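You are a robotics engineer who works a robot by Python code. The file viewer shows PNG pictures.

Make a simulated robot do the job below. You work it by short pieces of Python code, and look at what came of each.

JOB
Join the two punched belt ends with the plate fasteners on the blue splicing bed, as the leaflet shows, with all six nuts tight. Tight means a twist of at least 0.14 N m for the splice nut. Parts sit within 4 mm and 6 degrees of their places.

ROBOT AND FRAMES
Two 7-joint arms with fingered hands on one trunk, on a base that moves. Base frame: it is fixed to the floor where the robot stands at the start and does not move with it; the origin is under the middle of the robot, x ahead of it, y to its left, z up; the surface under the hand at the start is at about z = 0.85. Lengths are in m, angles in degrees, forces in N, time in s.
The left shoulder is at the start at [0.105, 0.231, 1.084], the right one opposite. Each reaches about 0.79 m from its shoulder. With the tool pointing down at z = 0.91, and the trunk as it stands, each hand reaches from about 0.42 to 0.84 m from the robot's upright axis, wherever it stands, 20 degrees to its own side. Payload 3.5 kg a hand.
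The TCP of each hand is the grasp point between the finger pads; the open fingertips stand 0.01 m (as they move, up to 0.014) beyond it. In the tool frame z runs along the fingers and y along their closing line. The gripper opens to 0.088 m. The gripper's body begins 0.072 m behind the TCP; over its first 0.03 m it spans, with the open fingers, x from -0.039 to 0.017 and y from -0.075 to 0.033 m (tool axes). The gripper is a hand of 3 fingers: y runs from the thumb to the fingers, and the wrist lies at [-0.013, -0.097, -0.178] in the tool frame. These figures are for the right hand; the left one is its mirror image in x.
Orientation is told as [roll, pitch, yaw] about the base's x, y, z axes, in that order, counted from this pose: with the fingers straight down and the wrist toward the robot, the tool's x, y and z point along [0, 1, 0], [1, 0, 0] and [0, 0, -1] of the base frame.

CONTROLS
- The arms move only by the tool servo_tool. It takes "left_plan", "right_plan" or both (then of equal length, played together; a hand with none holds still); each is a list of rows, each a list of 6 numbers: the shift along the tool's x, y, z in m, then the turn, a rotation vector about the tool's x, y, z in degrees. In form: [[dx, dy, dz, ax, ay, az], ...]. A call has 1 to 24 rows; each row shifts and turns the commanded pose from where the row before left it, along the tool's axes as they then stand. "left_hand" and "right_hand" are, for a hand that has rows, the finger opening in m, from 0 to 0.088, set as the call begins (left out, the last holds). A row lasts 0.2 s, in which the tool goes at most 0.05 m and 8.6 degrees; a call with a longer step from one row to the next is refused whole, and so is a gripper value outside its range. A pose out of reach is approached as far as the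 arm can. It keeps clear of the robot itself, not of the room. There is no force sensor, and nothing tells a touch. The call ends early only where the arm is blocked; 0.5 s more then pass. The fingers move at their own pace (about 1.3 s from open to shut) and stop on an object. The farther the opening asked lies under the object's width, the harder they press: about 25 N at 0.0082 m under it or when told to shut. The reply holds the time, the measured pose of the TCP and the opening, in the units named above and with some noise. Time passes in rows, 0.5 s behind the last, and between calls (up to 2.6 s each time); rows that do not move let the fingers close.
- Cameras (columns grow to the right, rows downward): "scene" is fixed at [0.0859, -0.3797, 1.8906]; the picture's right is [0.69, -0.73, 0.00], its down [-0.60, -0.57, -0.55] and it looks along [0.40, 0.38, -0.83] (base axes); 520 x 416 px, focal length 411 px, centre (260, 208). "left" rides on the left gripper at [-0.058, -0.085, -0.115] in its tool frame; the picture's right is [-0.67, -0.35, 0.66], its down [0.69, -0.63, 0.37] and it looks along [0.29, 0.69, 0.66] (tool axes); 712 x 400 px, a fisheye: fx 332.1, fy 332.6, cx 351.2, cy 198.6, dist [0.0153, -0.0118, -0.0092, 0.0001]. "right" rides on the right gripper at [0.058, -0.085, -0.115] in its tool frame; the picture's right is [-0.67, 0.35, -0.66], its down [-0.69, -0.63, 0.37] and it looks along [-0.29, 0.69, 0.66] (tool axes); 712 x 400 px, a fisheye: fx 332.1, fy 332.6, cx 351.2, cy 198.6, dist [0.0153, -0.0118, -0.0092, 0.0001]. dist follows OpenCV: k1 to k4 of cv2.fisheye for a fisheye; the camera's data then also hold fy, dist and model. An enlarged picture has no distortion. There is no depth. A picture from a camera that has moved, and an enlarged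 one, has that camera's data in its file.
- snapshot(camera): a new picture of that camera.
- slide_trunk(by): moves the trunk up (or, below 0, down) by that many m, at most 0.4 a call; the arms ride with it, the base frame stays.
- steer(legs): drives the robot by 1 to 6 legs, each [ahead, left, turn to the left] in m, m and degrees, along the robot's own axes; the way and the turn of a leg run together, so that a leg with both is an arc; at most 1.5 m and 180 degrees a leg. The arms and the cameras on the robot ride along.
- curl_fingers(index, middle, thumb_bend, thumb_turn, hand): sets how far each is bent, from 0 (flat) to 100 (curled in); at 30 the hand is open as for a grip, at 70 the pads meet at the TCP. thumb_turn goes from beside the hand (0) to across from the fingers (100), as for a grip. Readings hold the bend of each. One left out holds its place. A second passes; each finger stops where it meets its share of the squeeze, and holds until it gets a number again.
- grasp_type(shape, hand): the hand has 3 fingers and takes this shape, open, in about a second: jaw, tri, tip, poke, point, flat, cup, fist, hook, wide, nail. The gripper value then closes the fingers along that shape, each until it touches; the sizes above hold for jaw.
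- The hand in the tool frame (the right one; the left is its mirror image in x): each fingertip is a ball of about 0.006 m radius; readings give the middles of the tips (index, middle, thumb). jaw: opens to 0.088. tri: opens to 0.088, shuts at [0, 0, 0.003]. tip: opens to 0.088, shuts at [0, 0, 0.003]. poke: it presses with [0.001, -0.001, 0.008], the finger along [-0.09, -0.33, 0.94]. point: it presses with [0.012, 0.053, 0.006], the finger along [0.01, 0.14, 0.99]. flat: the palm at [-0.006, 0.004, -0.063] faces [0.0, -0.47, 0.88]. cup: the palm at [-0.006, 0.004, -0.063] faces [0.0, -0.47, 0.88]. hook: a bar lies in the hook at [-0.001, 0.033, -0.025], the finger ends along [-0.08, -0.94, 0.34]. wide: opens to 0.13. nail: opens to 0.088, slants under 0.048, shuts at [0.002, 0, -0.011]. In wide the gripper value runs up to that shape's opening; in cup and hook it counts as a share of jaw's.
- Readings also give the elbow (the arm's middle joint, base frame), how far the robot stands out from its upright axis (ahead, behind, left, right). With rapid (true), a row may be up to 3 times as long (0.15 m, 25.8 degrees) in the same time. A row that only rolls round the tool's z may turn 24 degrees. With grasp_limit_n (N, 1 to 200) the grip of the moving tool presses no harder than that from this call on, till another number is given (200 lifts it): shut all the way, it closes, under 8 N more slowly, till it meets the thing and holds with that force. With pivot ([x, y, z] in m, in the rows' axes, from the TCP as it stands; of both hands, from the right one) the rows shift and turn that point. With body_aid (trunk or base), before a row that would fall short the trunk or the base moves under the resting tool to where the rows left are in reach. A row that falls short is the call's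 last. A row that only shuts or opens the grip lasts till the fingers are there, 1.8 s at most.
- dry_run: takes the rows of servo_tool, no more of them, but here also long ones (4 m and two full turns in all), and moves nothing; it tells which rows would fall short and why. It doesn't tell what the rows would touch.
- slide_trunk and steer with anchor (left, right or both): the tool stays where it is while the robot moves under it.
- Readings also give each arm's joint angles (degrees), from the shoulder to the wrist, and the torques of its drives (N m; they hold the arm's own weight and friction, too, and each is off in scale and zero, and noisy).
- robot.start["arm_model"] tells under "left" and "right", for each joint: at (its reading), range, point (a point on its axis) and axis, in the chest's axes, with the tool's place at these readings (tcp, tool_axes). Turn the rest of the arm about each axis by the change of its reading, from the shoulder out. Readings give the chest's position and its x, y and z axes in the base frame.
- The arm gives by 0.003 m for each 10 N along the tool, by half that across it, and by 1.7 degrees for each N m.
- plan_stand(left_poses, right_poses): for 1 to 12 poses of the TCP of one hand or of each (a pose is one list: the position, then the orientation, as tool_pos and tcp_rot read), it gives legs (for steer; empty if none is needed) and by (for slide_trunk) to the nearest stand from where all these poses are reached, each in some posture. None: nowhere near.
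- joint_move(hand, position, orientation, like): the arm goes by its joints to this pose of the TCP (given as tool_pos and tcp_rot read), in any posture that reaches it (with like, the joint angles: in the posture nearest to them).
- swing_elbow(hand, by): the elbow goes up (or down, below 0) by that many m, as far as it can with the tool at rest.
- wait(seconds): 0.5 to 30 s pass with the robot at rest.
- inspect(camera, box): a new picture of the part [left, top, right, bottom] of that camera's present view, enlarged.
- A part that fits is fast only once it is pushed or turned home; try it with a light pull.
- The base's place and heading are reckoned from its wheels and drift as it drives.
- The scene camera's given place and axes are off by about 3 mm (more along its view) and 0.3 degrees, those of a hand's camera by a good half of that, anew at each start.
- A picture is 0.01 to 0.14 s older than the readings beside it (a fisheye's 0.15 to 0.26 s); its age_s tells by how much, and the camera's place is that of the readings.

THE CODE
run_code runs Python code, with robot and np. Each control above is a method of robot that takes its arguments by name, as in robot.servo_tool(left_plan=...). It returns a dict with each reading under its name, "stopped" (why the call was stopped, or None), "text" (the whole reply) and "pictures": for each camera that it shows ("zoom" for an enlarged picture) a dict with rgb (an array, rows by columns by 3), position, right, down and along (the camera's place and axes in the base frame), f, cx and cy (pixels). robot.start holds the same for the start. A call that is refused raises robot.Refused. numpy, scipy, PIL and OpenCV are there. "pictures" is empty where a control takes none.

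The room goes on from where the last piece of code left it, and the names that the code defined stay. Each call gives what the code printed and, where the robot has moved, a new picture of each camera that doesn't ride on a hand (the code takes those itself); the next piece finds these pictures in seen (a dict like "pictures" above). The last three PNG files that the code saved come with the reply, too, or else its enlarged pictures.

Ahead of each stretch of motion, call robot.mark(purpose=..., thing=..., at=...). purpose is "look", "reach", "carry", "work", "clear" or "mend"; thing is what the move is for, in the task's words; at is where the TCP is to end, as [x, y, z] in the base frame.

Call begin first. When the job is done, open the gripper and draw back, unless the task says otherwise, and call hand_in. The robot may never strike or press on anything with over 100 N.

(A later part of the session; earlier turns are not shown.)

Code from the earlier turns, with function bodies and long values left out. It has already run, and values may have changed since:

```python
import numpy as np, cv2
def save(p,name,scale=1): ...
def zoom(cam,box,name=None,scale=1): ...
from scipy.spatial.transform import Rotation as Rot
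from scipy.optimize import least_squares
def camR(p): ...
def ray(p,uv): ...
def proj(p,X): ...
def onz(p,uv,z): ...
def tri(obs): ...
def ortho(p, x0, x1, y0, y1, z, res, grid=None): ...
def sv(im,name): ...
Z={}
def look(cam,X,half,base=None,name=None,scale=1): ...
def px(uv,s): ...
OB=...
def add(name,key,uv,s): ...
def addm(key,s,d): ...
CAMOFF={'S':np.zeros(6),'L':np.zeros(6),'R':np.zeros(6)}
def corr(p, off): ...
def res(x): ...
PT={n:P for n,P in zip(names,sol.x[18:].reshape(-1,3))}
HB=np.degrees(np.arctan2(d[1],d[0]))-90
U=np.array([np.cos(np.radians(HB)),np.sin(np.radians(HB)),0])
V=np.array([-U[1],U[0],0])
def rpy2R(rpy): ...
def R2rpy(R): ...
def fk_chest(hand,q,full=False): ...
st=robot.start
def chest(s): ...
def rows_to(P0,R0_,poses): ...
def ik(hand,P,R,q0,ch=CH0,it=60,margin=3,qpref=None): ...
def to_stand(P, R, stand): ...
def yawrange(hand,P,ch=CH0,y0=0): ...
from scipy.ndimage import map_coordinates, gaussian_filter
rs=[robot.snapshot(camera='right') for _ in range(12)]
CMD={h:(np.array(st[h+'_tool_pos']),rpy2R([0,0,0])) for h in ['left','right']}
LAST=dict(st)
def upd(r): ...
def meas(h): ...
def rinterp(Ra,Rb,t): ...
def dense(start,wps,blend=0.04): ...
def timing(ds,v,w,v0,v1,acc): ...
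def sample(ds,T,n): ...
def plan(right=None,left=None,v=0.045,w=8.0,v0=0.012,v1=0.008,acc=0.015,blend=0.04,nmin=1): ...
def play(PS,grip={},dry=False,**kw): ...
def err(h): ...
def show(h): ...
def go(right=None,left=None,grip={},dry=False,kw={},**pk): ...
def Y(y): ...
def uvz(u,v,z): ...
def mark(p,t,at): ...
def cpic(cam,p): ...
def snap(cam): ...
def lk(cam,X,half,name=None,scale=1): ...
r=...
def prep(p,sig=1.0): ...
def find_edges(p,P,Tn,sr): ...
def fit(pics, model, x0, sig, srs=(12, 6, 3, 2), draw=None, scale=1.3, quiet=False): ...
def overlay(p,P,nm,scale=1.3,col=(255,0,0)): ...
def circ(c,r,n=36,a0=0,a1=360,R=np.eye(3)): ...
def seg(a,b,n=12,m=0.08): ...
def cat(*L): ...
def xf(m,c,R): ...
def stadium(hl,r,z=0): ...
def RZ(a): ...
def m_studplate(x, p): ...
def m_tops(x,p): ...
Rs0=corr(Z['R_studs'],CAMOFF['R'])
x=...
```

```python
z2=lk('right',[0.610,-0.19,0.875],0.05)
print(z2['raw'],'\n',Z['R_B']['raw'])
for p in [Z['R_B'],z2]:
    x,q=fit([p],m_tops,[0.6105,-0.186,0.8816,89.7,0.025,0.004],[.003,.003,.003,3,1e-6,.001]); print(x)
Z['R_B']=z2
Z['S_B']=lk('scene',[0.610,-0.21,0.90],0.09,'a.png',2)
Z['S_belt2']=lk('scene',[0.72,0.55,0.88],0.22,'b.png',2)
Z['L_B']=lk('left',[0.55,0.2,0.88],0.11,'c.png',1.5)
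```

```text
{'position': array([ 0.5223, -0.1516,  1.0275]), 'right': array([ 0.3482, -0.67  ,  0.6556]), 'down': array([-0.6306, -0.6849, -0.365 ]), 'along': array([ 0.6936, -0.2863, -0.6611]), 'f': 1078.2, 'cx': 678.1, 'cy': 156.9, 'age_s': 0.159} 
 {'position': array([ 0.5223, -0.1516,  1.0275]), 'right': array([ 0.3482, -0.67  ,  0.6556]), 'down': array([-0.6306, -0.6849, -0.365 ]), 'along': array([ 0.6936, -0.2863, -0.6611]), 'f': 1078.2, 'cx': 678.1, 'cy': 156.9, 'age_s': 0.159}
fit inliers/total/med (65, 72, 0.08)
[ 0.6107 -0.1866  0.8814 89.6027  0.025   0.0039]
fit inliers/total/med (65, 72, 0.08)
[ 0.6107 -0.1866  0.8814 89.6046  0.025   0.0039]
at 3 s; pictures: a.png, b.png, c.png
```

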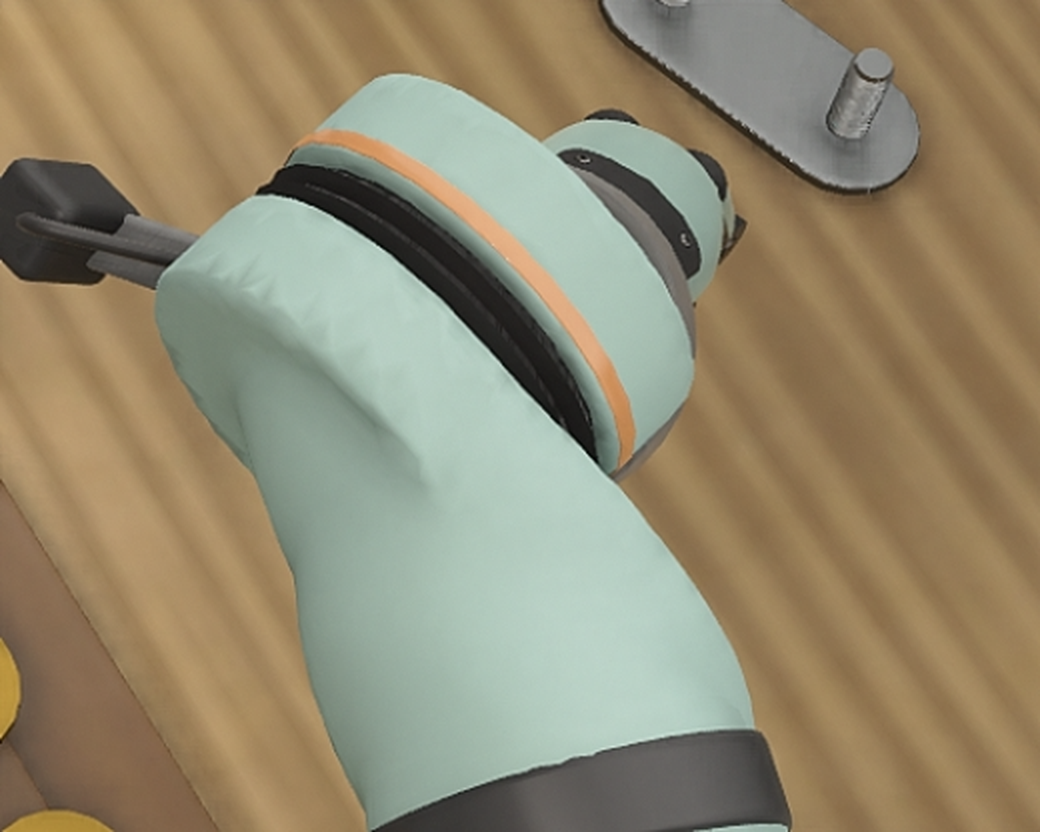

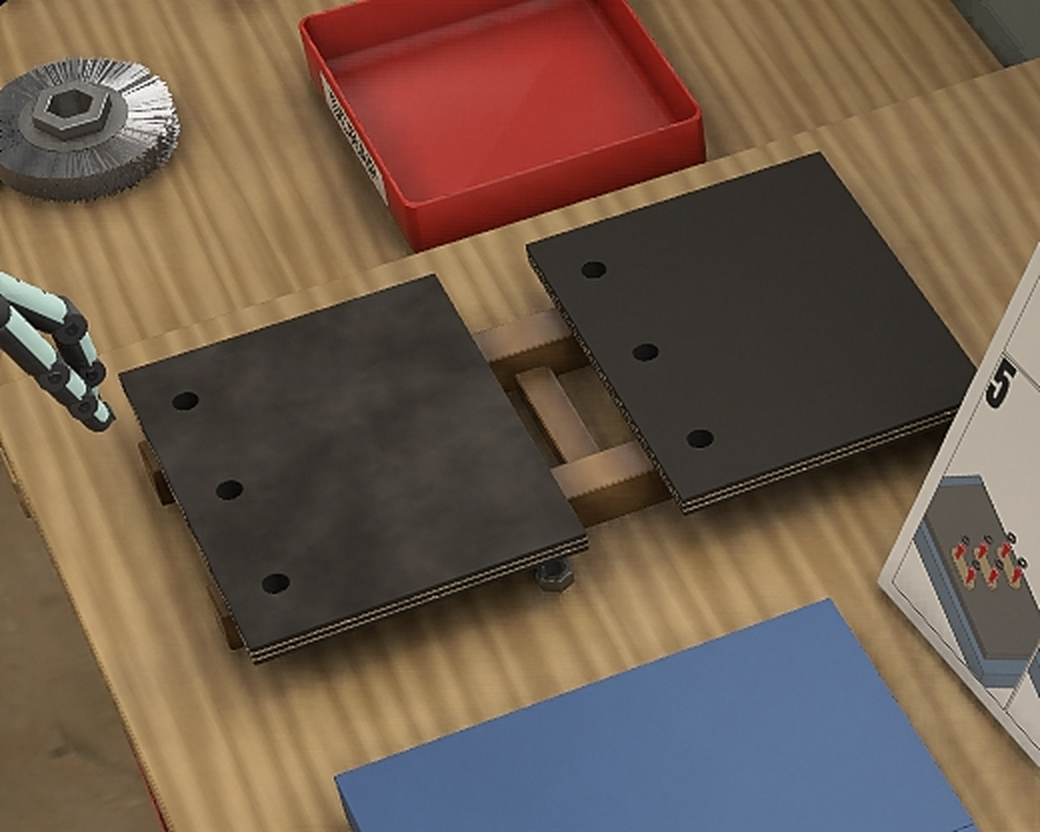

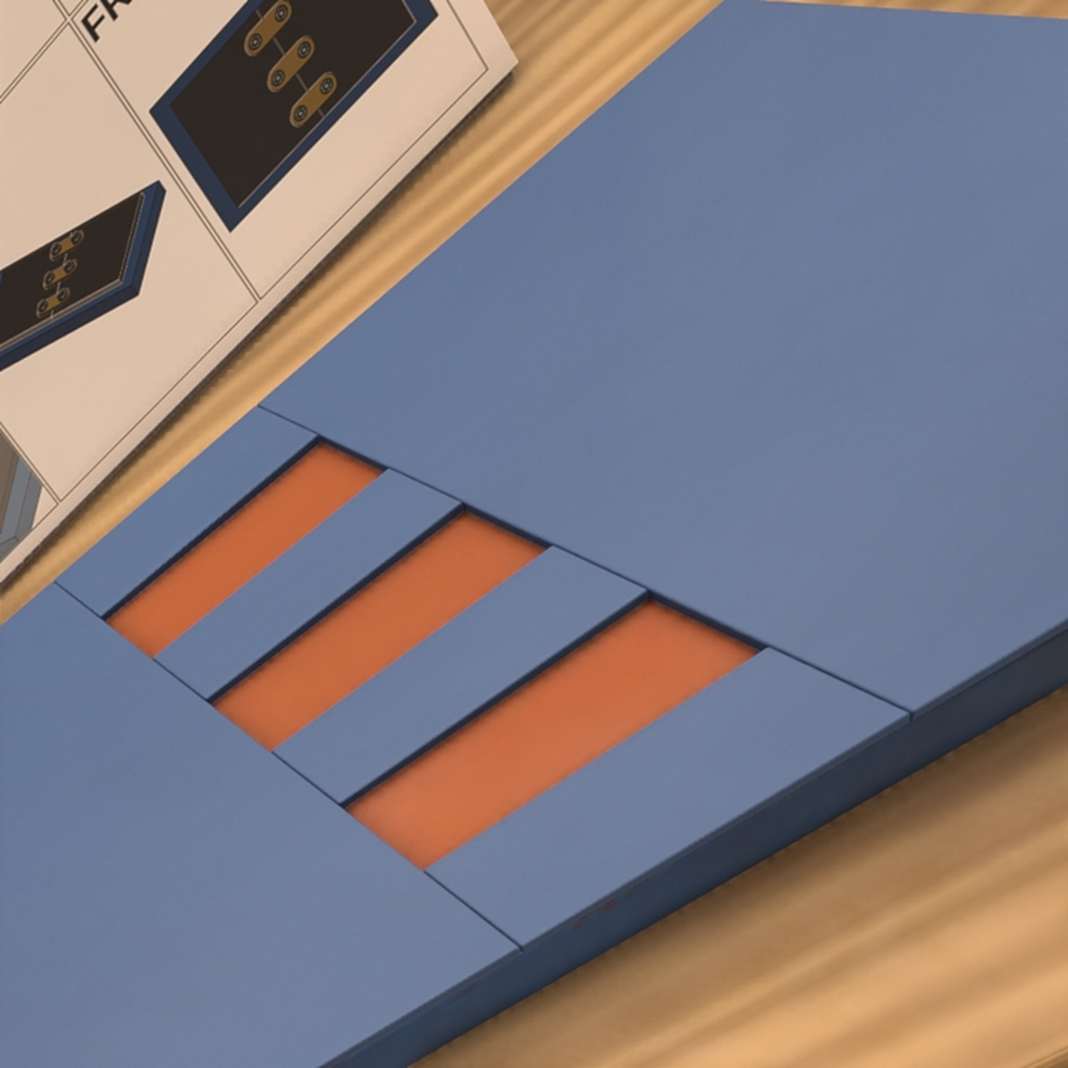

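```python
def getraw(k): return Z[k].get('raw',Z[k])
add('B1','R_B',proj(z2,np.array([0.6107,-0.1866,0.8814])+RZ(89.6)@[0.025,0,0]),1); add('B2','R_B',proj(z2,np.array([0.6107,-0.1866,0.8814])-RZ(89.6)@[0.025,0,0]),1)
addm('L_B',1.5,dict(P3fl=(99,615),P3fr=(317,434),P3nr=(387,467),P3nl=(153,657),P2fl=(207,698),P2fr=(464,502),P2nr=(553,545),P2nl=(273,751),P1fl=(341,803),P1fr=(650,590),P1nr=(768,647),P1nl=(425,870)))
addm('S_belt2',2,dict(E1h1=(185,401),E1h2=(229,489),E1h3=(275,583),E2h1=(593,270),E2h2=(645,352),E2h3=(700,438),E1nl=(119,375),E1fl=(434,274),E1fr=(586,535),E1nr=(250,650),E2nl=(526,244),E2nr=(683,499),E2fl=(820,152),Bed_nl=(334,777),Bed_fl=(830,599),Leaf_bl=(878,581)))
LEN=[('A1','A2',.05),('B1','B2',.05),('T1a','T1b',.05),('T2a','T2b',.05),('T3a','T3b',.05),('E2h1','E2h3',.14)]+[('P1'+c,'P3'+c,.14) for c in ['fl','fr','nr','nl']]
def BA(verbose=True):
    global PT,U,V,HB
    names=[n for n in OB if len({tuple(np.round(getraw(k)['position'],3)) for k,_ in OB[n]})>1]
    X0=np.array([tri([(corr(getraw(k),CAMOFF[k[0]]),uv) for k,uv in OB[n]])[0] for n in names]); ix={n:i for i,n in enumerate(names)}
    groups=[[n for n in names if n[0]=='P' or n.startswith('Bed')],[n for n in names if n[0] in 'ABC' and len(n)==2],[n for n in names if n[0]=='N'],[n for n in names if n[0]=='T' and len(n)==3],[n for n in names if n[0]=='W' and n!='W3'],[n for n in names if n[0]=='E']]
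    keys=sorted({k for n in names for k,_ in OB[n]}); st_=lambda k:(k[0],)+tuple(np.round(getraw(k)['position'],4))
    stations=sorted({st_(k) for k in keys if k[0]!='S'}); ns=len(stations)
    byk={k:([ix[n] for n in names for kk,uv in OB[n] if kk==k],np.array([uv for n in names for kk,uv in OB[n] if kk==k])) for k in keys}
    def res(x):
        off={c:x[6*i:6*i+6] for i,c in enumerate('SLR')}; so=x[18:18+6*ns].reshape(-1,6); X=x[18+6*ns:].reshape(-1,3); r=[]
        for k in keys:
            o=off[k[0]]+(so[stations.index(st_(k))] if k[0]!='S' else 0)
            r.append(((proj(corr(getraw(k),o),X[byk[k][0]])-byk[k][1])/0.6).ravel())
        for c,s in zip('SLR',[1,.55,.55]): r+=[off[c][:3]/(np.array([0.003,0.003,0.005])*s),off[c][3:]/np.radians(0.3*s)]
        r+=[(so[:,:3]/0.0002).ravel(),(so[:,3:]/np.radians(0.04)).ravel()]
        for g in groups:
            zz=X[[ix[n] for n in g],2]; r.append((zz-zz.mean())/0.0002)
        r.append(np.array([(np.linalg.norm(X[ix[a]]-X[ix[b]])-l)/0.00005 for a,b,l in LEN if a in ix and b in ix]))
        return np.concatenate(r)
    sol=least_squares(res,np.r_[np.concatenate([CAMOFF[c] for c in 'SLR']),np.zeros(6*ns),X0.ravel()],loss='soft_l1',x_scale=0.001)
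    for i,c in enumerate('SLR'): CAMOFF[c]=sol.x[6*i:6*i+6]; print(c,CAMOFF[c][:3]*1000,np.degrees(CAMOFF[c][3:]))
    so=sol.x[18:18+6*ns].reshape(-1,6)
    for s_,o in zip(stations,so): print(s_[0],np.array(s_[1:]),(o[:3]*1000).round(2),np.degrees(o[3:]).round(3))
    PT={n:P for n,P in zip(names,sol.x[18+6*ns:].reshape(-1,3))}
    print('rms',np.sqrt(np.mean(sol.fun**2)))
    d=PT['Bed_nl']-PT['Bed_nr']; HB=np.degrees(np.arctan2(d[1],d[0]))-90; print('heading',HB)
    U=np.array([np.cos(np.radians(HB)),np.sin(np.radians(HB)),0]); V=np.array([-U[1],U[0],0])
    if verbose:
        for n in names: print(n,PT[n],' uv',round(PT[n]@U,4),round(PT[n]@V,4))
BA()
```

```text
S [5.2852 0.048  3.5644] [-0.0643  0.2121  0.1661]
L [-1.121   1.2449 -2.3999] [-0.1455  0.1231 -0.0209]
R [-0.5116 -0.1029  0.4302] [ 0.1682  0.0293 -0.1701]
L [0.3258 0.4389 1.2148] [-0.08 -0.07  0.03] [ 0.01  -0.009 -0.   ]
L [0.4461 0.0617 1.2816] [ 0.07  0.09 -0.04] [-0.018  0.016 -0.001]
R [ 0.3889 -0.1561  1.2723] [ 0.44 -0.04  0.04] [ 0.011  0.033 -0.007]
R [ 0.5223 -0.1516  1.0275] [-0.59  0.04 -0.04] [-0.004 -0.029  0.   ]
rms 0.6440216431594681
heading -19.976412173167503
P3fl [0.6493 0.2127 0.8797]  uv 0.5376 0.4217
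P3fr [0.6197 0.132  0.8796]  uv 0.5373 0.3358
P3nr [0.5855 0.1445 0.8796]  uv 0.5009 0.3358
P3nl [0.6151 0.225  0.8796]  uv 0.5012 0.4216
P2fl [0.5835 0.2364 0.8796]  uv 0.4677 0.4215
P2fr [0.5539 0.1559 0.8796]  uv 0.4673 0.3358
P2nr [0.5197 0.1686 0.8796]  uv 0.4308 0.336
P2nl [0.5493 0.249  0.8795]  uv 0.4312 0.4217
P1fl [0.5178 0.2606 0.8797]  uv 0.3976 0.4218
P1fr [0.4882 0.1798 0.8795]  uv 0.3973 0.3358
P1nr [0.454  0.1925 0.8795]  uv 0.3609 0.336
P1nl [0.4835 0.273  0.8796]  uv 0.3612 0.4218
A1 [ 0.7476 -0.1613  0.8812]  uv 0.7577 0.1038
A2 [ 0.7463 -0.2113  0.8812]  uv 0.7736 0.0564
B1 [ 0.6099 -0.1601  0.8812]  uv 0.6279 0.0579
B2 [ 0.6097 -0.2101  0.8812]  uv 0.6448 0.0108
C1 [ 0.5984 -0.3391  0.8813]  uv 0.6782 -0.1143
N5 [ 0.6592 -0.4648  0.8575]  uv 0.7783 -0.2116
N1 [0.3681 0.0084 0.8574]  uv 0.3431 0.1337
N2 [ 0.3498 -0.0951  0.8574]  uv 0.3613 0.0302
N3 [ 0.2883 -0.0884  0.8575]  uv 0.3012 0.0155
N4 [ 0.2742 -0.252   0.8574]  uv 0.3437 -0.1431
W1 [ 0.4341 -0.0898  0.8686]  uv 0.4387 0.0639
W2 [ 0.4247 -0.1258  0.8686]  uv 0.4421 0.0269
W3 [ 0.4177 -0.1755  0.8612]  uv 0.4525 -0.0223
W4 [ 0.387  -0.2193  0.8686]  uv 0.4386 -0.0739
W5 [ 0.3721 -0.2532  0.8686]  uv 0.4362 -0.1109
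W6 [ 0.3565 -0.2996  0.8686]  uv 0.4374 -0.1598
T1a [ 0.508  -0.1061  0.8711]  uv 0.5137 0.0739
T1b [ 0.4908 -0.153   0.8711]  uv 0.5136 0.0239
T2a [ 0.474  -0.1999  0.8711]  uv 0.5138 -0.0259
T2b [ 0.4567 -0.2468  0.8711]  uv 0.5135 -0.0759
T3a [ 0.4324 -0.3002  0.8711]  uv 0.5089 -0.1344
T3b [ 0.4173 -0.3478  0.871 ]  uv 0.511 -0.1844
Brd_nl [ 0.4139 -0.0454  0.8577]  uv 0.4045 0.0987
Brd_nr [ 0.3115 -0.3265  0.8568]  uv 0.4043 -0.2004
Bed_nr [0.3663 0.057  0.8795]  uv 0.3247 0.1787
Bed_nl [0.5029 0.433  0.8796]  uv 0.3247 0.5788
E1h3 [0.5585 0.5432 0.8855]  uv 0.3393 0.7013
E1nr [0.5229 0.5176 0.8855]  uv 0.3146 0.6651
Bed_fl [0.7369 0.3477 0.8796]  uv 0.5738 0.5785
Leaf_bl [0.7761 0.3558 0.856 ]  uv 0.6078 0.5996
E2h1 [0.8131 0.5992 0.8855]  uv 0.5595 0.841
E2fl [0.9607 0.582  0.8855]  uv 0.7041 0.8752
N6 [0.6723 0.4767 0.8574]  uv 0.469 0.6777
Tray_nr [0.8604 0.8389 0.7688]  uv 0.522 1.0824
Tray_fr [1.0221 0.7526 0.7886]  uv 0.7035 1.0565
E2h2 [0.7891 0.5334 0.8855]  uv 0.5594 0.7709
E2h3 [0.765  0.4678 0.8855]  uv 0.5591 0.701
E2nl [0.8026 0.6392 0.8855]  uv 0.5359 0.8749
E2nr [0.7299 0.4421 0.8854]  uv 0.535 0.6649
E1fl [0.7552 0.6576 0.8855]  uv 0.4851 0.876
E1fr [0.6825 0.4595 0.8855]  uv 0.4844 0.665
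at 3 s; pictures: none, as the robot has not moved
```

```python
def hold(PS,n=1):
    return {h:PS[h]+[PS[h][-1]]*n for h in PS}
def go(right=None,left=None,grip={},dry=False,kw={},settle=1,**pk):
    r=play(hold(plan(right,left,**pk),settle),grip,dry,**kw)
    if not dry:
        for h,wp in [('right',right),('left',left)]:
            if wp: show(h)
    return r
r=go(right=[([0.6097+0.0012,-0.2091,0.870],Y(0))],v=0.02)
print(LAST['chest position'])
Z['R_B2']=lk('right',[0.610,-0.19,0.875],0.05,'a.png',1.3)
x,q=fit([Z['R_B2']],lambda x,p:xf(cat(circ([0.025,0,0],0.0039),circ([-0.025,0,0],0.0039)),x[:3],RZ(x[3])),[0.6098,-0.1851,0.8812,89.7],[.003,.003,.003,3],draw=['a.png']); print(x)
```

```text
right t 4.4 [0.6073, -0.2094, 0.8713] [0.1, 0.2, 0.0] gap 0.0342 err [-3.6 -0.3  1.3] [ 0.1  0.2 -0. ]
[0.0463, 0.0009, 1.0684]
fit inliers/total/med (55, 72, 0.27)
[ 0.6081 -0.1851  0.8787 89.8741]
at 4 s; pictures: scene, a.png
```

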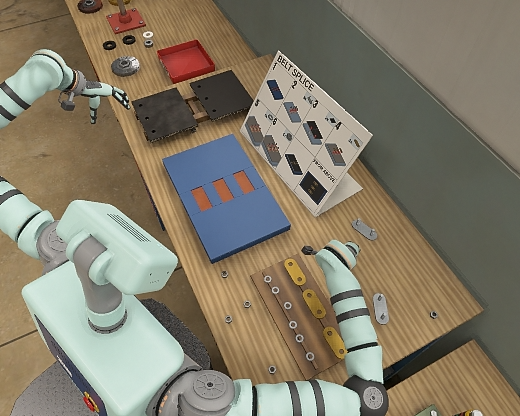

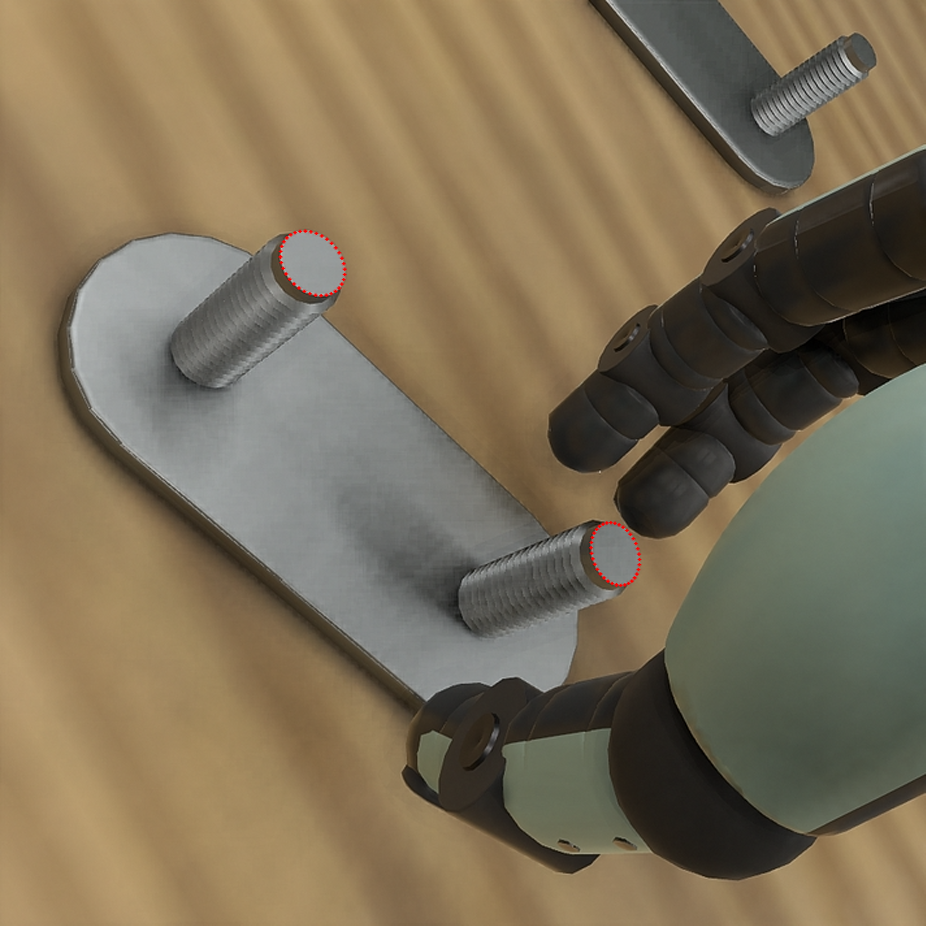

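```python
def toolpose(p):
    # tool pose implied by a raw hand-camera picture
    return TP[p['cam']](p['raw'])
def grip(h,g,n=1,**kw):
    r=upd(robot.servo_tool(**{h+'_plan':[[0]*6]*n,h+'_hand':g},**kw)); show(h); print(LAST[h+'_bend'],LAST[h+'_fingertips']); return r
def m_tops(x,p): return xf(cat(circ([0.025,0,0],0.0039),circ([-0.025,0,0],0.0039)),x[:3],RZ(x[3]))
r=grip('right',0.0)
z=lk('right',[0.610,-0.19,0.875],0.05,'a.png',1.3); print(z['raw']['position'],z['raw']['along'])
x,q=fit([z],m_tops,[0.6081,-0.1851,0.8787,89.7],[.003,.003,.003,3],draw=['a.png']); print(x)
mark('carry','bottom plate with studs',uvz(0.5193,0.3538,0.897))
r=go(right=[(CMD['right'][0]+[0,0,0.02],Y(0))],v=0.012)
z=lk('right',[0.610,-0.19,0.895],0.05,'b.png',1.3)
print(LAST['right_fingertips'])
```

```text
right t 6.1 [0.6074, -0.2095, 0.8712] [0.1, 0.2, 0.0] gap 0.0003 err [-3.5 -0.4  1.2] [ 0.1  0.2 -0. ]
[72.0, 69.0, 68.0, 100.0] [[0.0045, -0.0021, 0.0009], [-0.0094, 0.0068, 0.0031], [0.0001, -0.0064, 0.0022]]
[ 0.5217 -0.1521  0.9862] [ 0.6931 -0.2858 -0.6616]
fit inliers/total/med (22, 72, 0.56)
[ 0.608  -0.1865  0.8785 89.5174]
right t 7.2 [0.6079, -0.2092, 0.8906] [0.1, 0.1, 0.0] gap 0.0 err [-3.  -0.1  0.6] [ 0.1  0.1 -0. ]
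[[0.0054, -0.0046, 0.001], [-0.0067, 0.001, 0.001], [0.0003, 0.0061, -0.0019]]
at 7 s; pictures: scene, a.png, b.png
```

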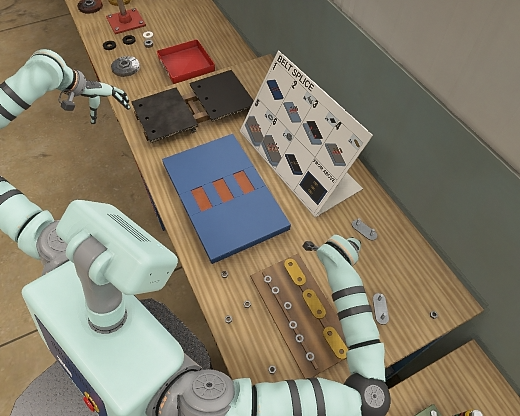

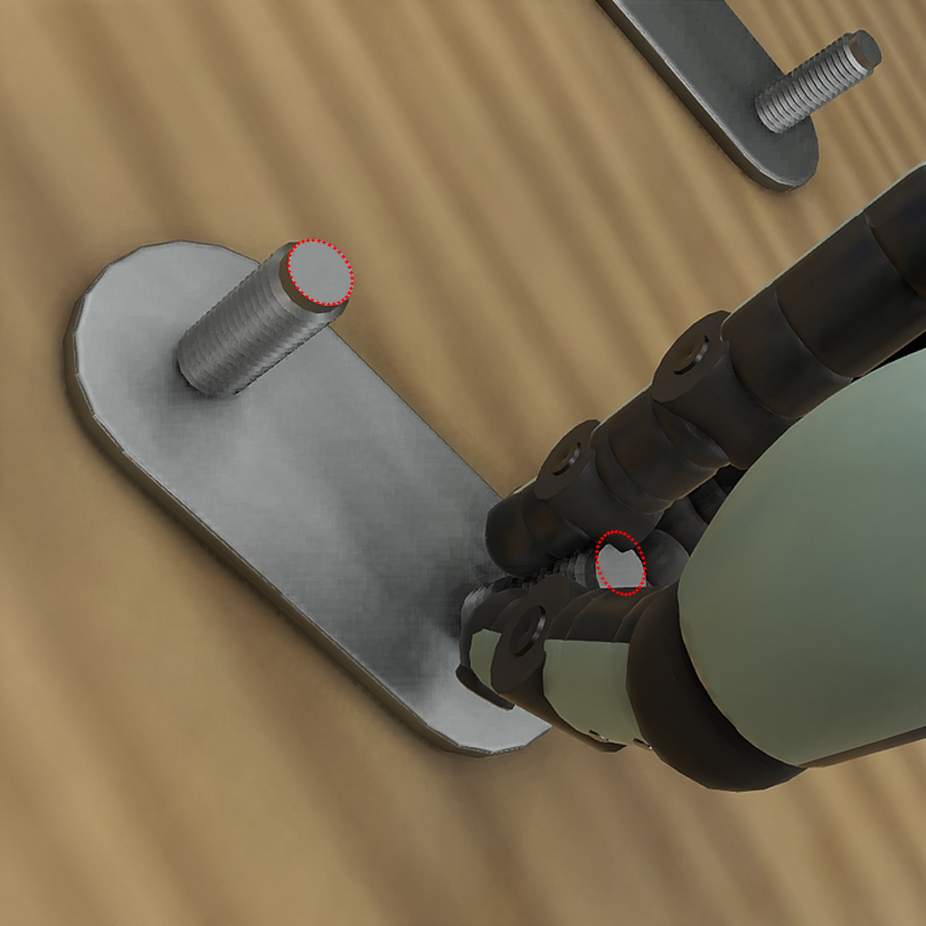

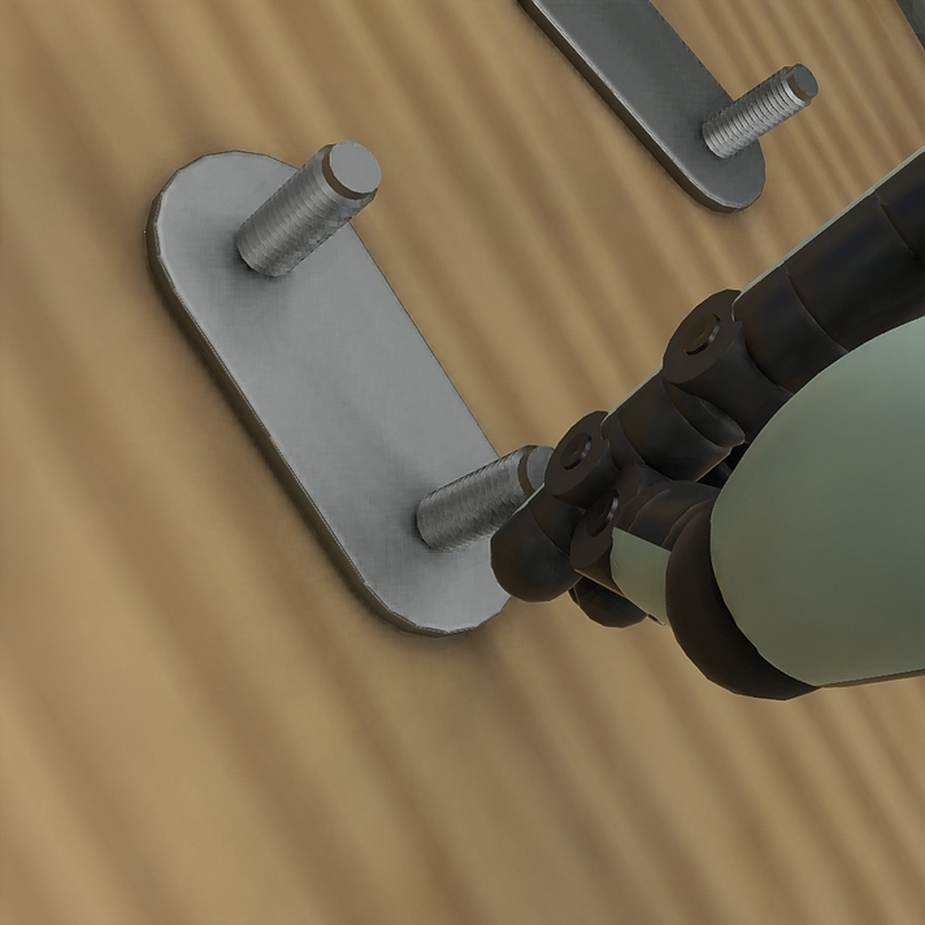

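```python
z=lk('right',[0.615,-0.19,0.87],0.05,'b.png',1.3)
a=onz(z,px((353,168),1.3),0.880); print(a)
def m_sp(x,p): return xf(cat(circ([0.025,0,0],0.0039),stadium(x[5],x[6],-x[4])),x[:3],RZ(x[3]))
overlay(z,m_sp([0.62,-0.187,0.88,75,0.028,0.025,0.016],z)[0],'a.png')
sv(ortho(z,0.57,0.67,-0.24,-0.13,0.853,0.00012,0.01),'c.png')
```

```text
[ 0.6204 -0.1554  0.88  ]
at 7 s; pictures: b.png, a.png, c.png
```

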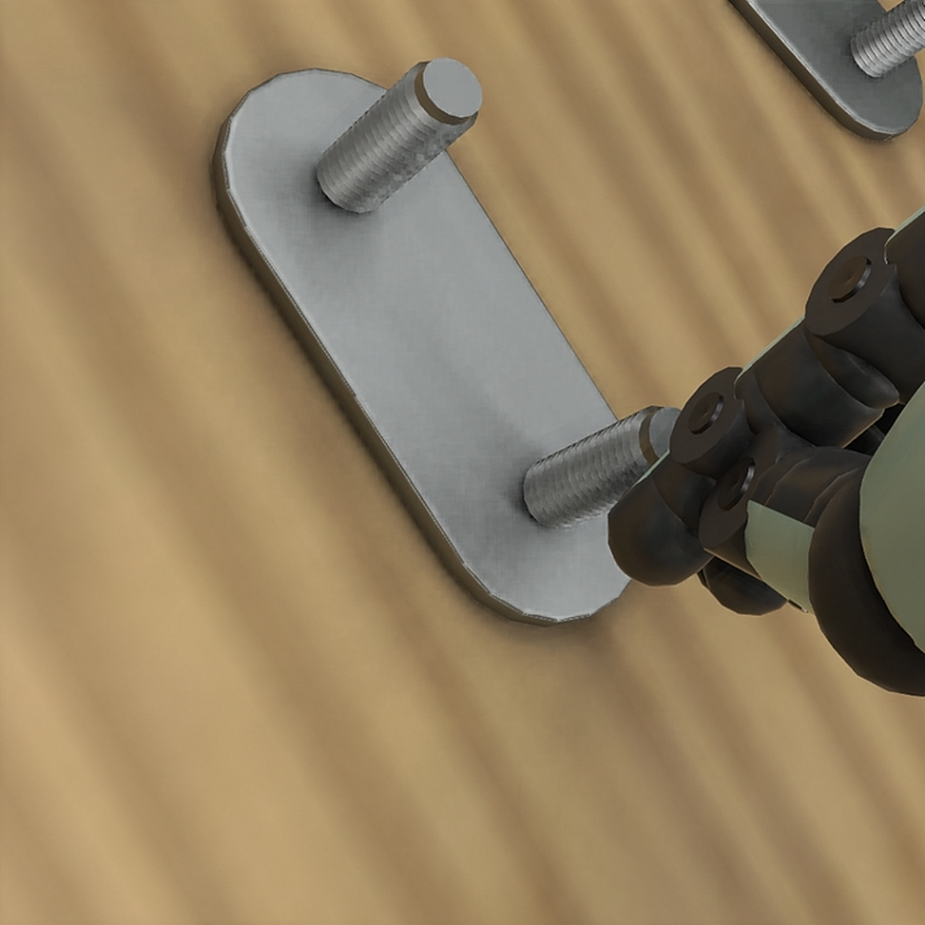

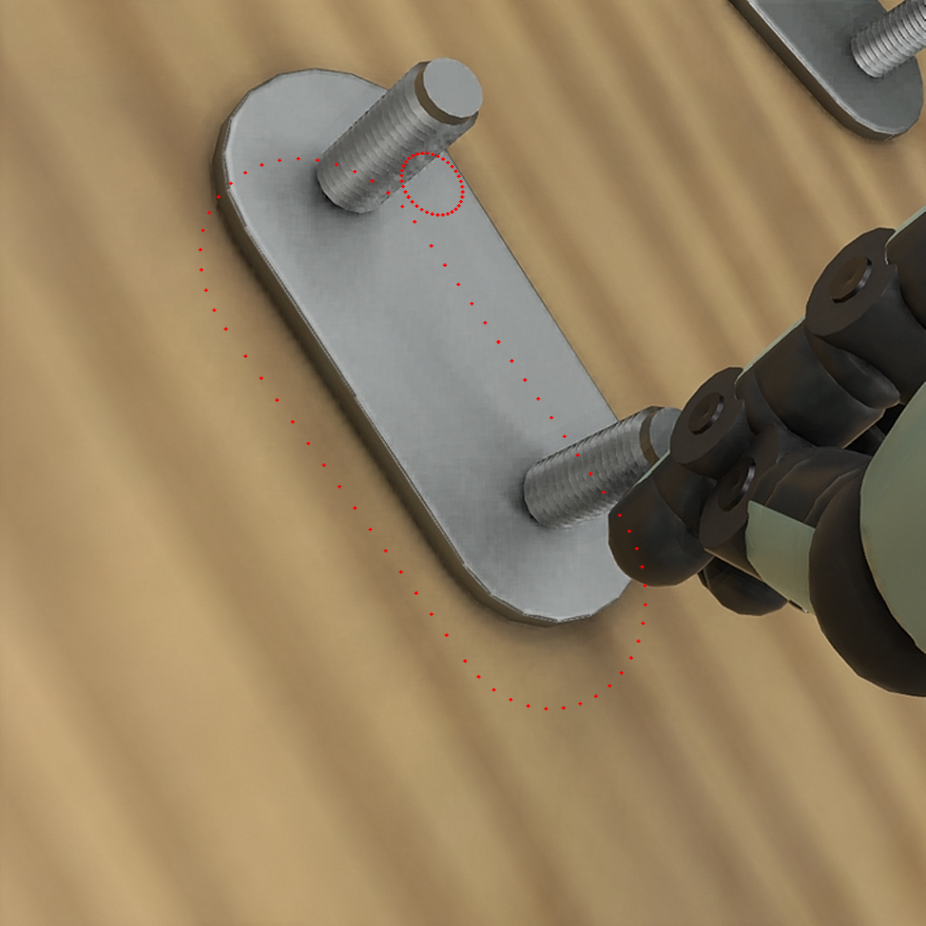

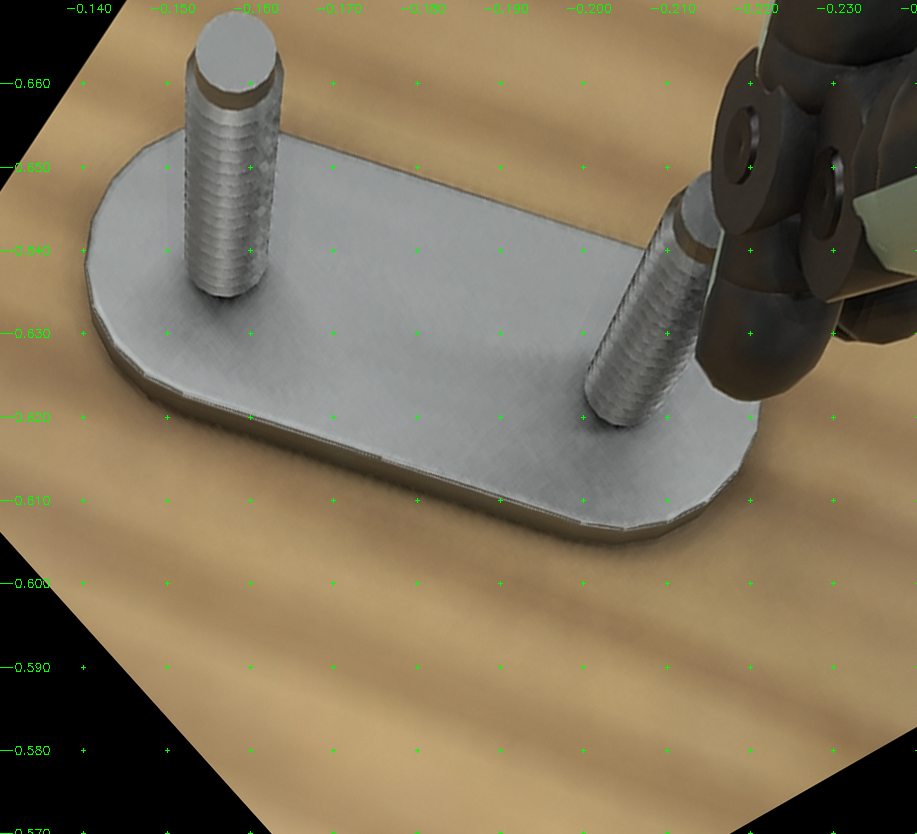

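```python
x,q=fit([z],m_sp,[0.6308,-0.181,0.881,72,0.028,0.025,0.016],[.003,.003,.002,3,.002,.0001,.001],srs=(20,10,5,3,2),draw=['a.png']); print(x)
PB=x
mark('mend','bottom plate with studs',[PB[0],PB[1],0.86])
r=go(right=[(CMD['right'][0]+[0,0,0.015],Y(0)),([PB[0]+0.003,PB[1],0.905],Y(PB[3]-90))],v=0.02,blend=0.01,settle=0,grip={'right':0.03})
r=upd(robot.grasp_type(shape='nail',hand='right')); print(r['text'])
save(snap('right'),'b.png',1.5)
```

```text
fit inliers/total/med (75, 104, 0.14)
[ 0.6303 -0.1808  0.8817 72.1462  0.0276  0.0248  0.0164]
right t 8.5 [0.6324, -0.1823, 0.9069] [0.0, 0.2, -17.8] gap 0.0297 err [-0.9 -1.5  1.9] [0.06 0.19 0.05]
clock: 9.4
left_tool_pos: [0.4201, 0.4827, 1.1001]
left_tcp_rot: [-0.2, 0.0, -9.8]
left_finger_gap: 0.0875
left_shape: jaw
left_bend: [30.0, 30.0, 30.0, 97.0]
left_fingertips: [[-0.0058, 0.0481, 0.0023], [0.0095, 0.0497, 0.0038], [-0.0003, -0.0499, 0.0013]]
left_joint angles: [93.6, 127.1, -61.8, 103.9, 142.3, -82.6, 19.2]
left_joint torques: [3.84, 2.78, 8.45, -3.01, -0.05, 0.36, 0.05]
left_elbow: [0.0508, 0.5091, 1.1851]
right_tool_pos: [0.6327, -0.1819, 0.9073]
right_tcp_rot: [-0.1, 0.2, -17.8]
right_finger_gap: 0.0796
right_shape: nail
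right_bend: [33.0, 90.0, 33.0, 98.0]
right_fingertips: [[0.0002, 0.046, 0.0024], [-0.0075, -0.0041, -0.0357], [-0.0003, -0.0495, 0.0019]]
right_joint angles: [83.8, 53.9, -55.8, 96.6, 84.1, -108.5, 108.9]
right_joint torques: [13.62, 5.61, 5.74, 0.66, -0.3, -0.08, 0.03]
right_elbow: [0.3629, -0.3923, 1.0451]
trunk travel left (down, up): [-0.15, 0.305]
robot x, y, heading: [0.0011, 0.0008, -0.2]
stands out: [0.684, 0.234, 0.587, 0.461]
chest position: [0.0464, 0.0012, 1.0685]
chest axes: [[0.9698, -0.0002, -0.2439], [0.0, 1.0, -0.001], [0.2439, 0.001, 0.9698]]
at 9 s; pictures: scene, a.png, b.png
```

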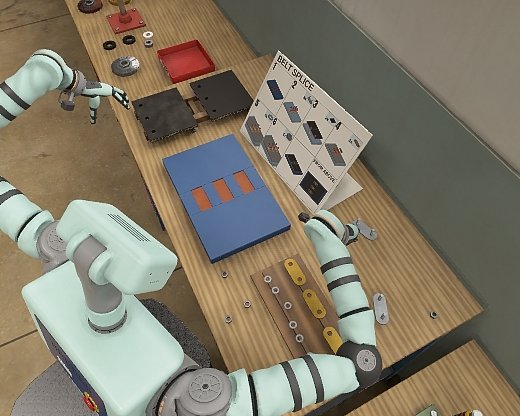

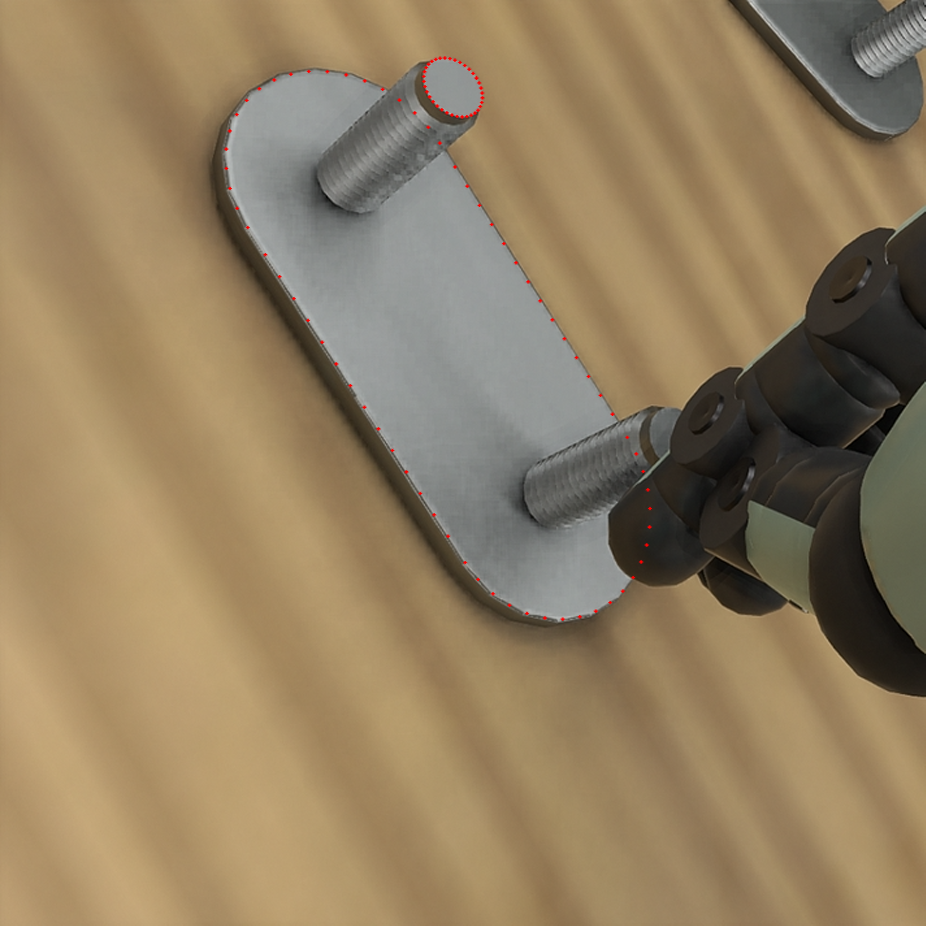

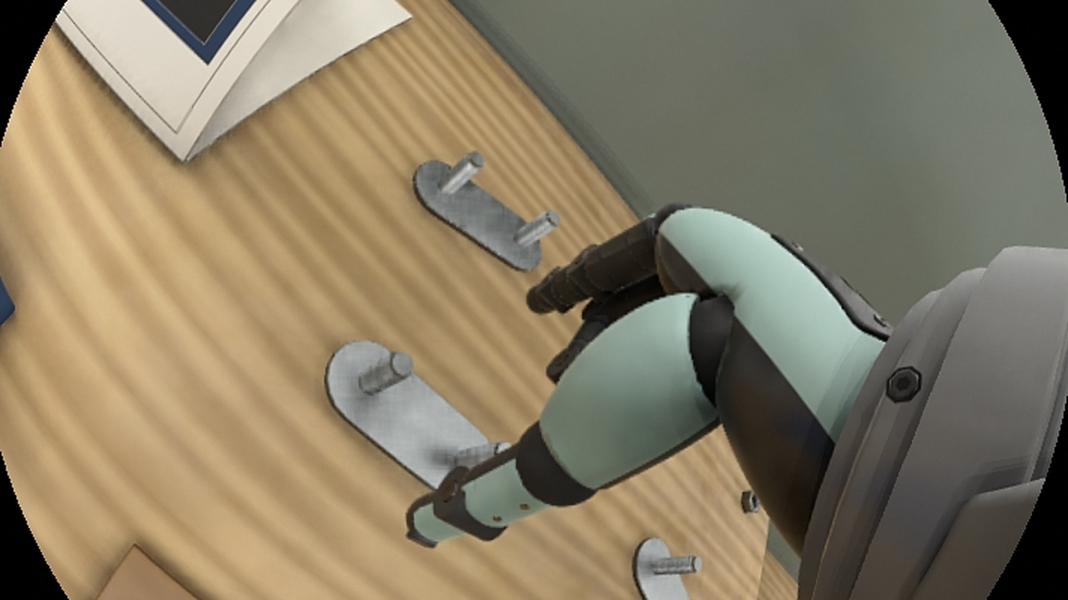

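```python
r=go(right=[([PB[0]+0.001,PB[1]+0.001,0.870],Y(PB[3]-90))],v=0.012,grip={'right':0.043},settle=2)
print(LAST['right_bend'],LAST['right_fingertips'])
z=lk('right',[PB[0],PB[1],0.865],0.05,'a.png',1.3)
def m_sp(x,p): return xf(cat(circ([0.025,0,0.028],0.0039),circ([-0.025,0,0.028],0.0039),stadium(0.025,0.0164,0)),x[:3],RZ(x[3]))
x,q=fit([z],m_sp,[PB[0],PB[1],0.853,PB[3]],[.003,.003,.003,3],srs=(20,10,5,3,2),draw=['b.png']); print(x)
def tips(h):
    P,R=meas(h); return P+np.array(LAST[h+'_fingertips'])@R.T
print(tips('right'))
overlay(z,np.vstack([m_sp(x,z)[0],tips('right')]),'b.png')
```

```text
right t 11.0 [0.6294, -0.1811, 0.8717] [0.0, 0.2, -17.8] gap 0.0404 err [-1.9 -1.3  1.7] [0.06 0.19 0.05]
[61.0, 93.0, 38.0, 100.0] [[0.0007, 0.0249, -0.0111], [-0.0079, -0.0029, -0.0401], [0.0, -0.0281, -0.0109]]
fit inliers/total/med (54, 140, 0.48)
[ 0.6319 -0.1812  0.8523 72.6486]
[[ 0.6534 -0.1881  0.8827]
 [ 0.6244 -0.1878  0.9118]
 [ 0.6027 -0.1725  0.8827]]
at 11 s; pictures: scene, a.png, b.png
```

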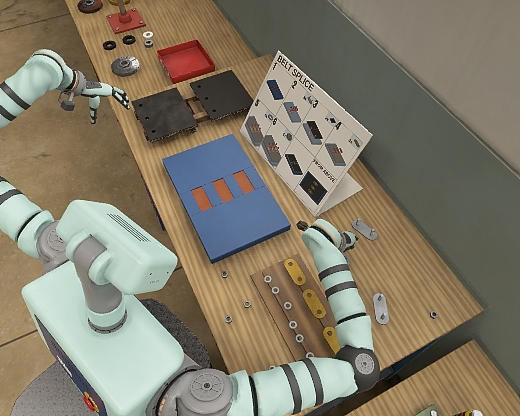

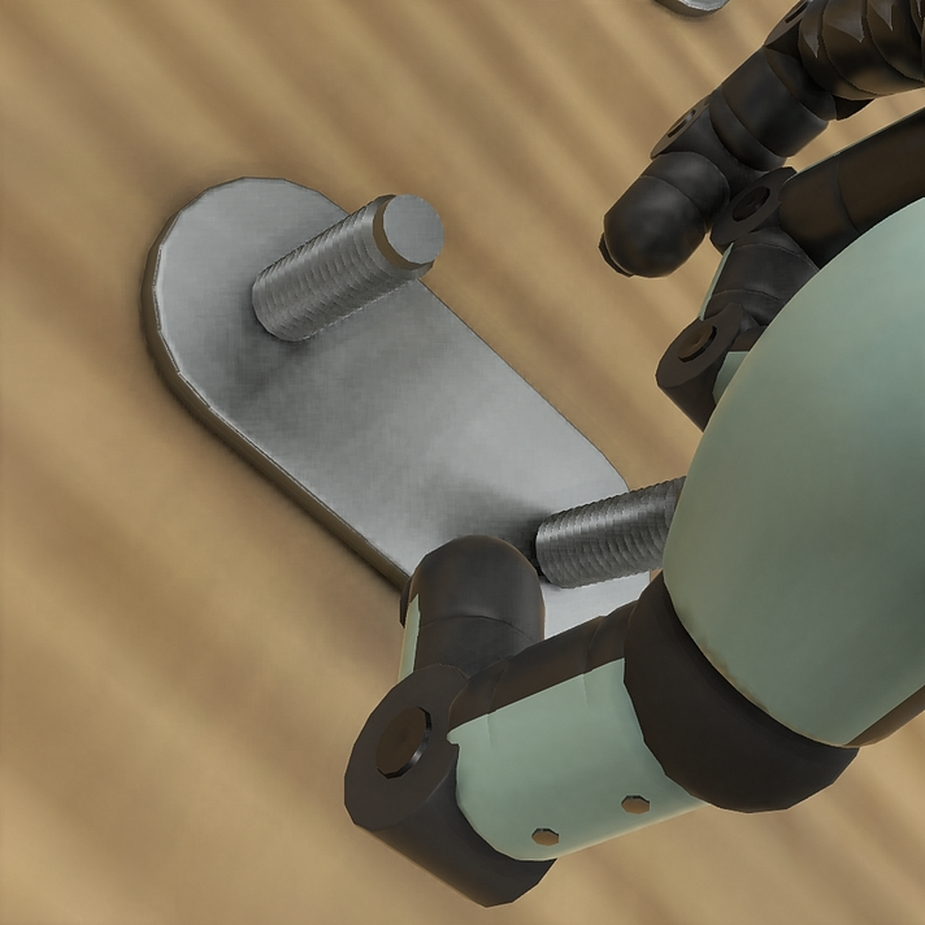

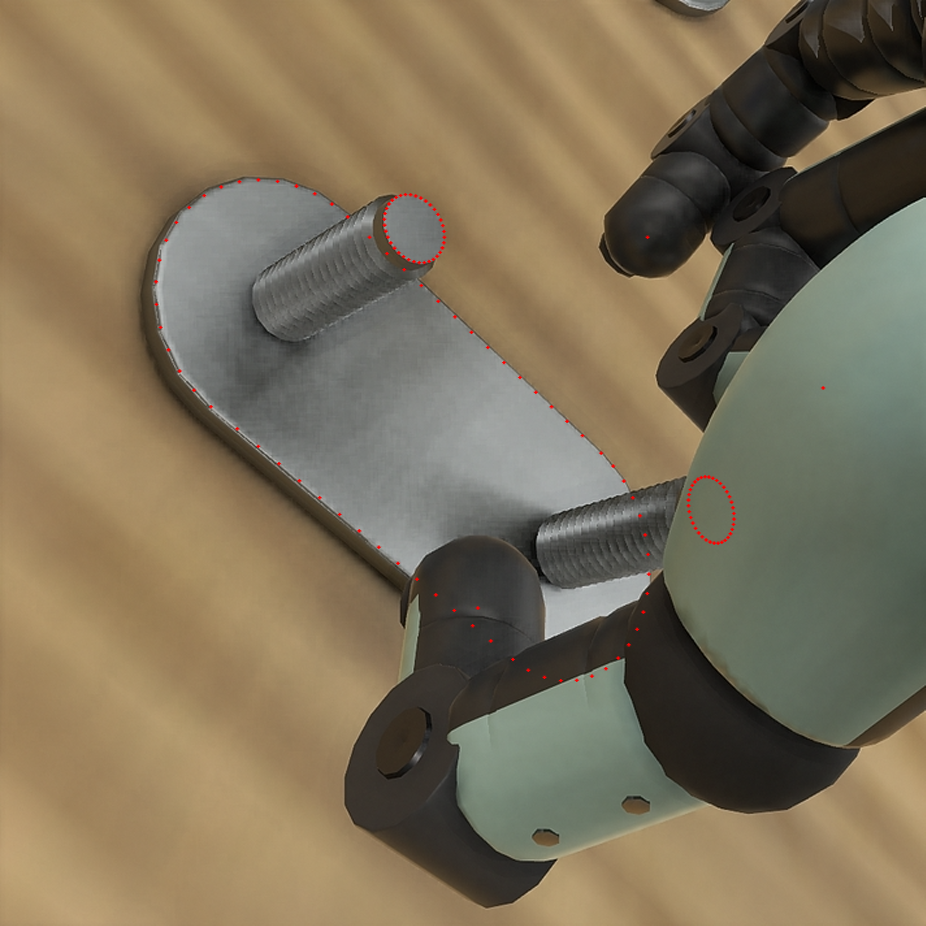

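```python
t=tips('right'); mid=(t[0]+t[2])/2
d=np.array([x[0],x[1],x[2]-0.003+0.0045])-mid; print(d)
P0=CMD['right'][0]
r=go(right=[(P0+[d[0],d[1],-0.012],Y(x[3]-90)),(P0+d,Y(x[3]-90))],v=0.010,v1=0.003,acc=0.004,blend=0.006)
print(LAST['right_fingertips'],tips('right'))
z=lk('right',[PB[0],PB[1],0.86],0.045,'a.png',1.3)
r=grip('right',0.0,grasp_limit_n=5)
z=lk('right',[PB[0],PB[1],0.86],0.045,'b.png',1.3)
```

```text
[ 0.0038 -0.0009 -0.0289]
right t 12.2 [0.6341, -0.1811, 0.8455] [-0.1, 0.0, -17.2] gap 0.0439 err [-1.  -0.4  4.4] [-0.1   0.03  0.15]
[[0.0006, 0.0273, -0.0113], [-0.0081, -0.003, -0.039], [-0.0004, -0.0286, -0.012]] [[ 0.6604 -0.1886  0.8568]
 [ 0.6289 -0.1879  0.8845]
 [ 0.6067 -0.173   0.8575]]
right t 12.9 [0.6344, -0.1806, 0.845] [-0.1, 0.0, -17.2] gap 0.0361 err [-0.7  0.1  3.9] [-0.1   0.03  0.15]
[66.0, 93.0, 40.0, 100.0] [[0.0004, 0.0217, -0.0106], [-0.0081, -0.003, -0.039], [0.0007, -0.0241, -0.0118]]
at 13 s; pictures: scene, a.png, b.png
```

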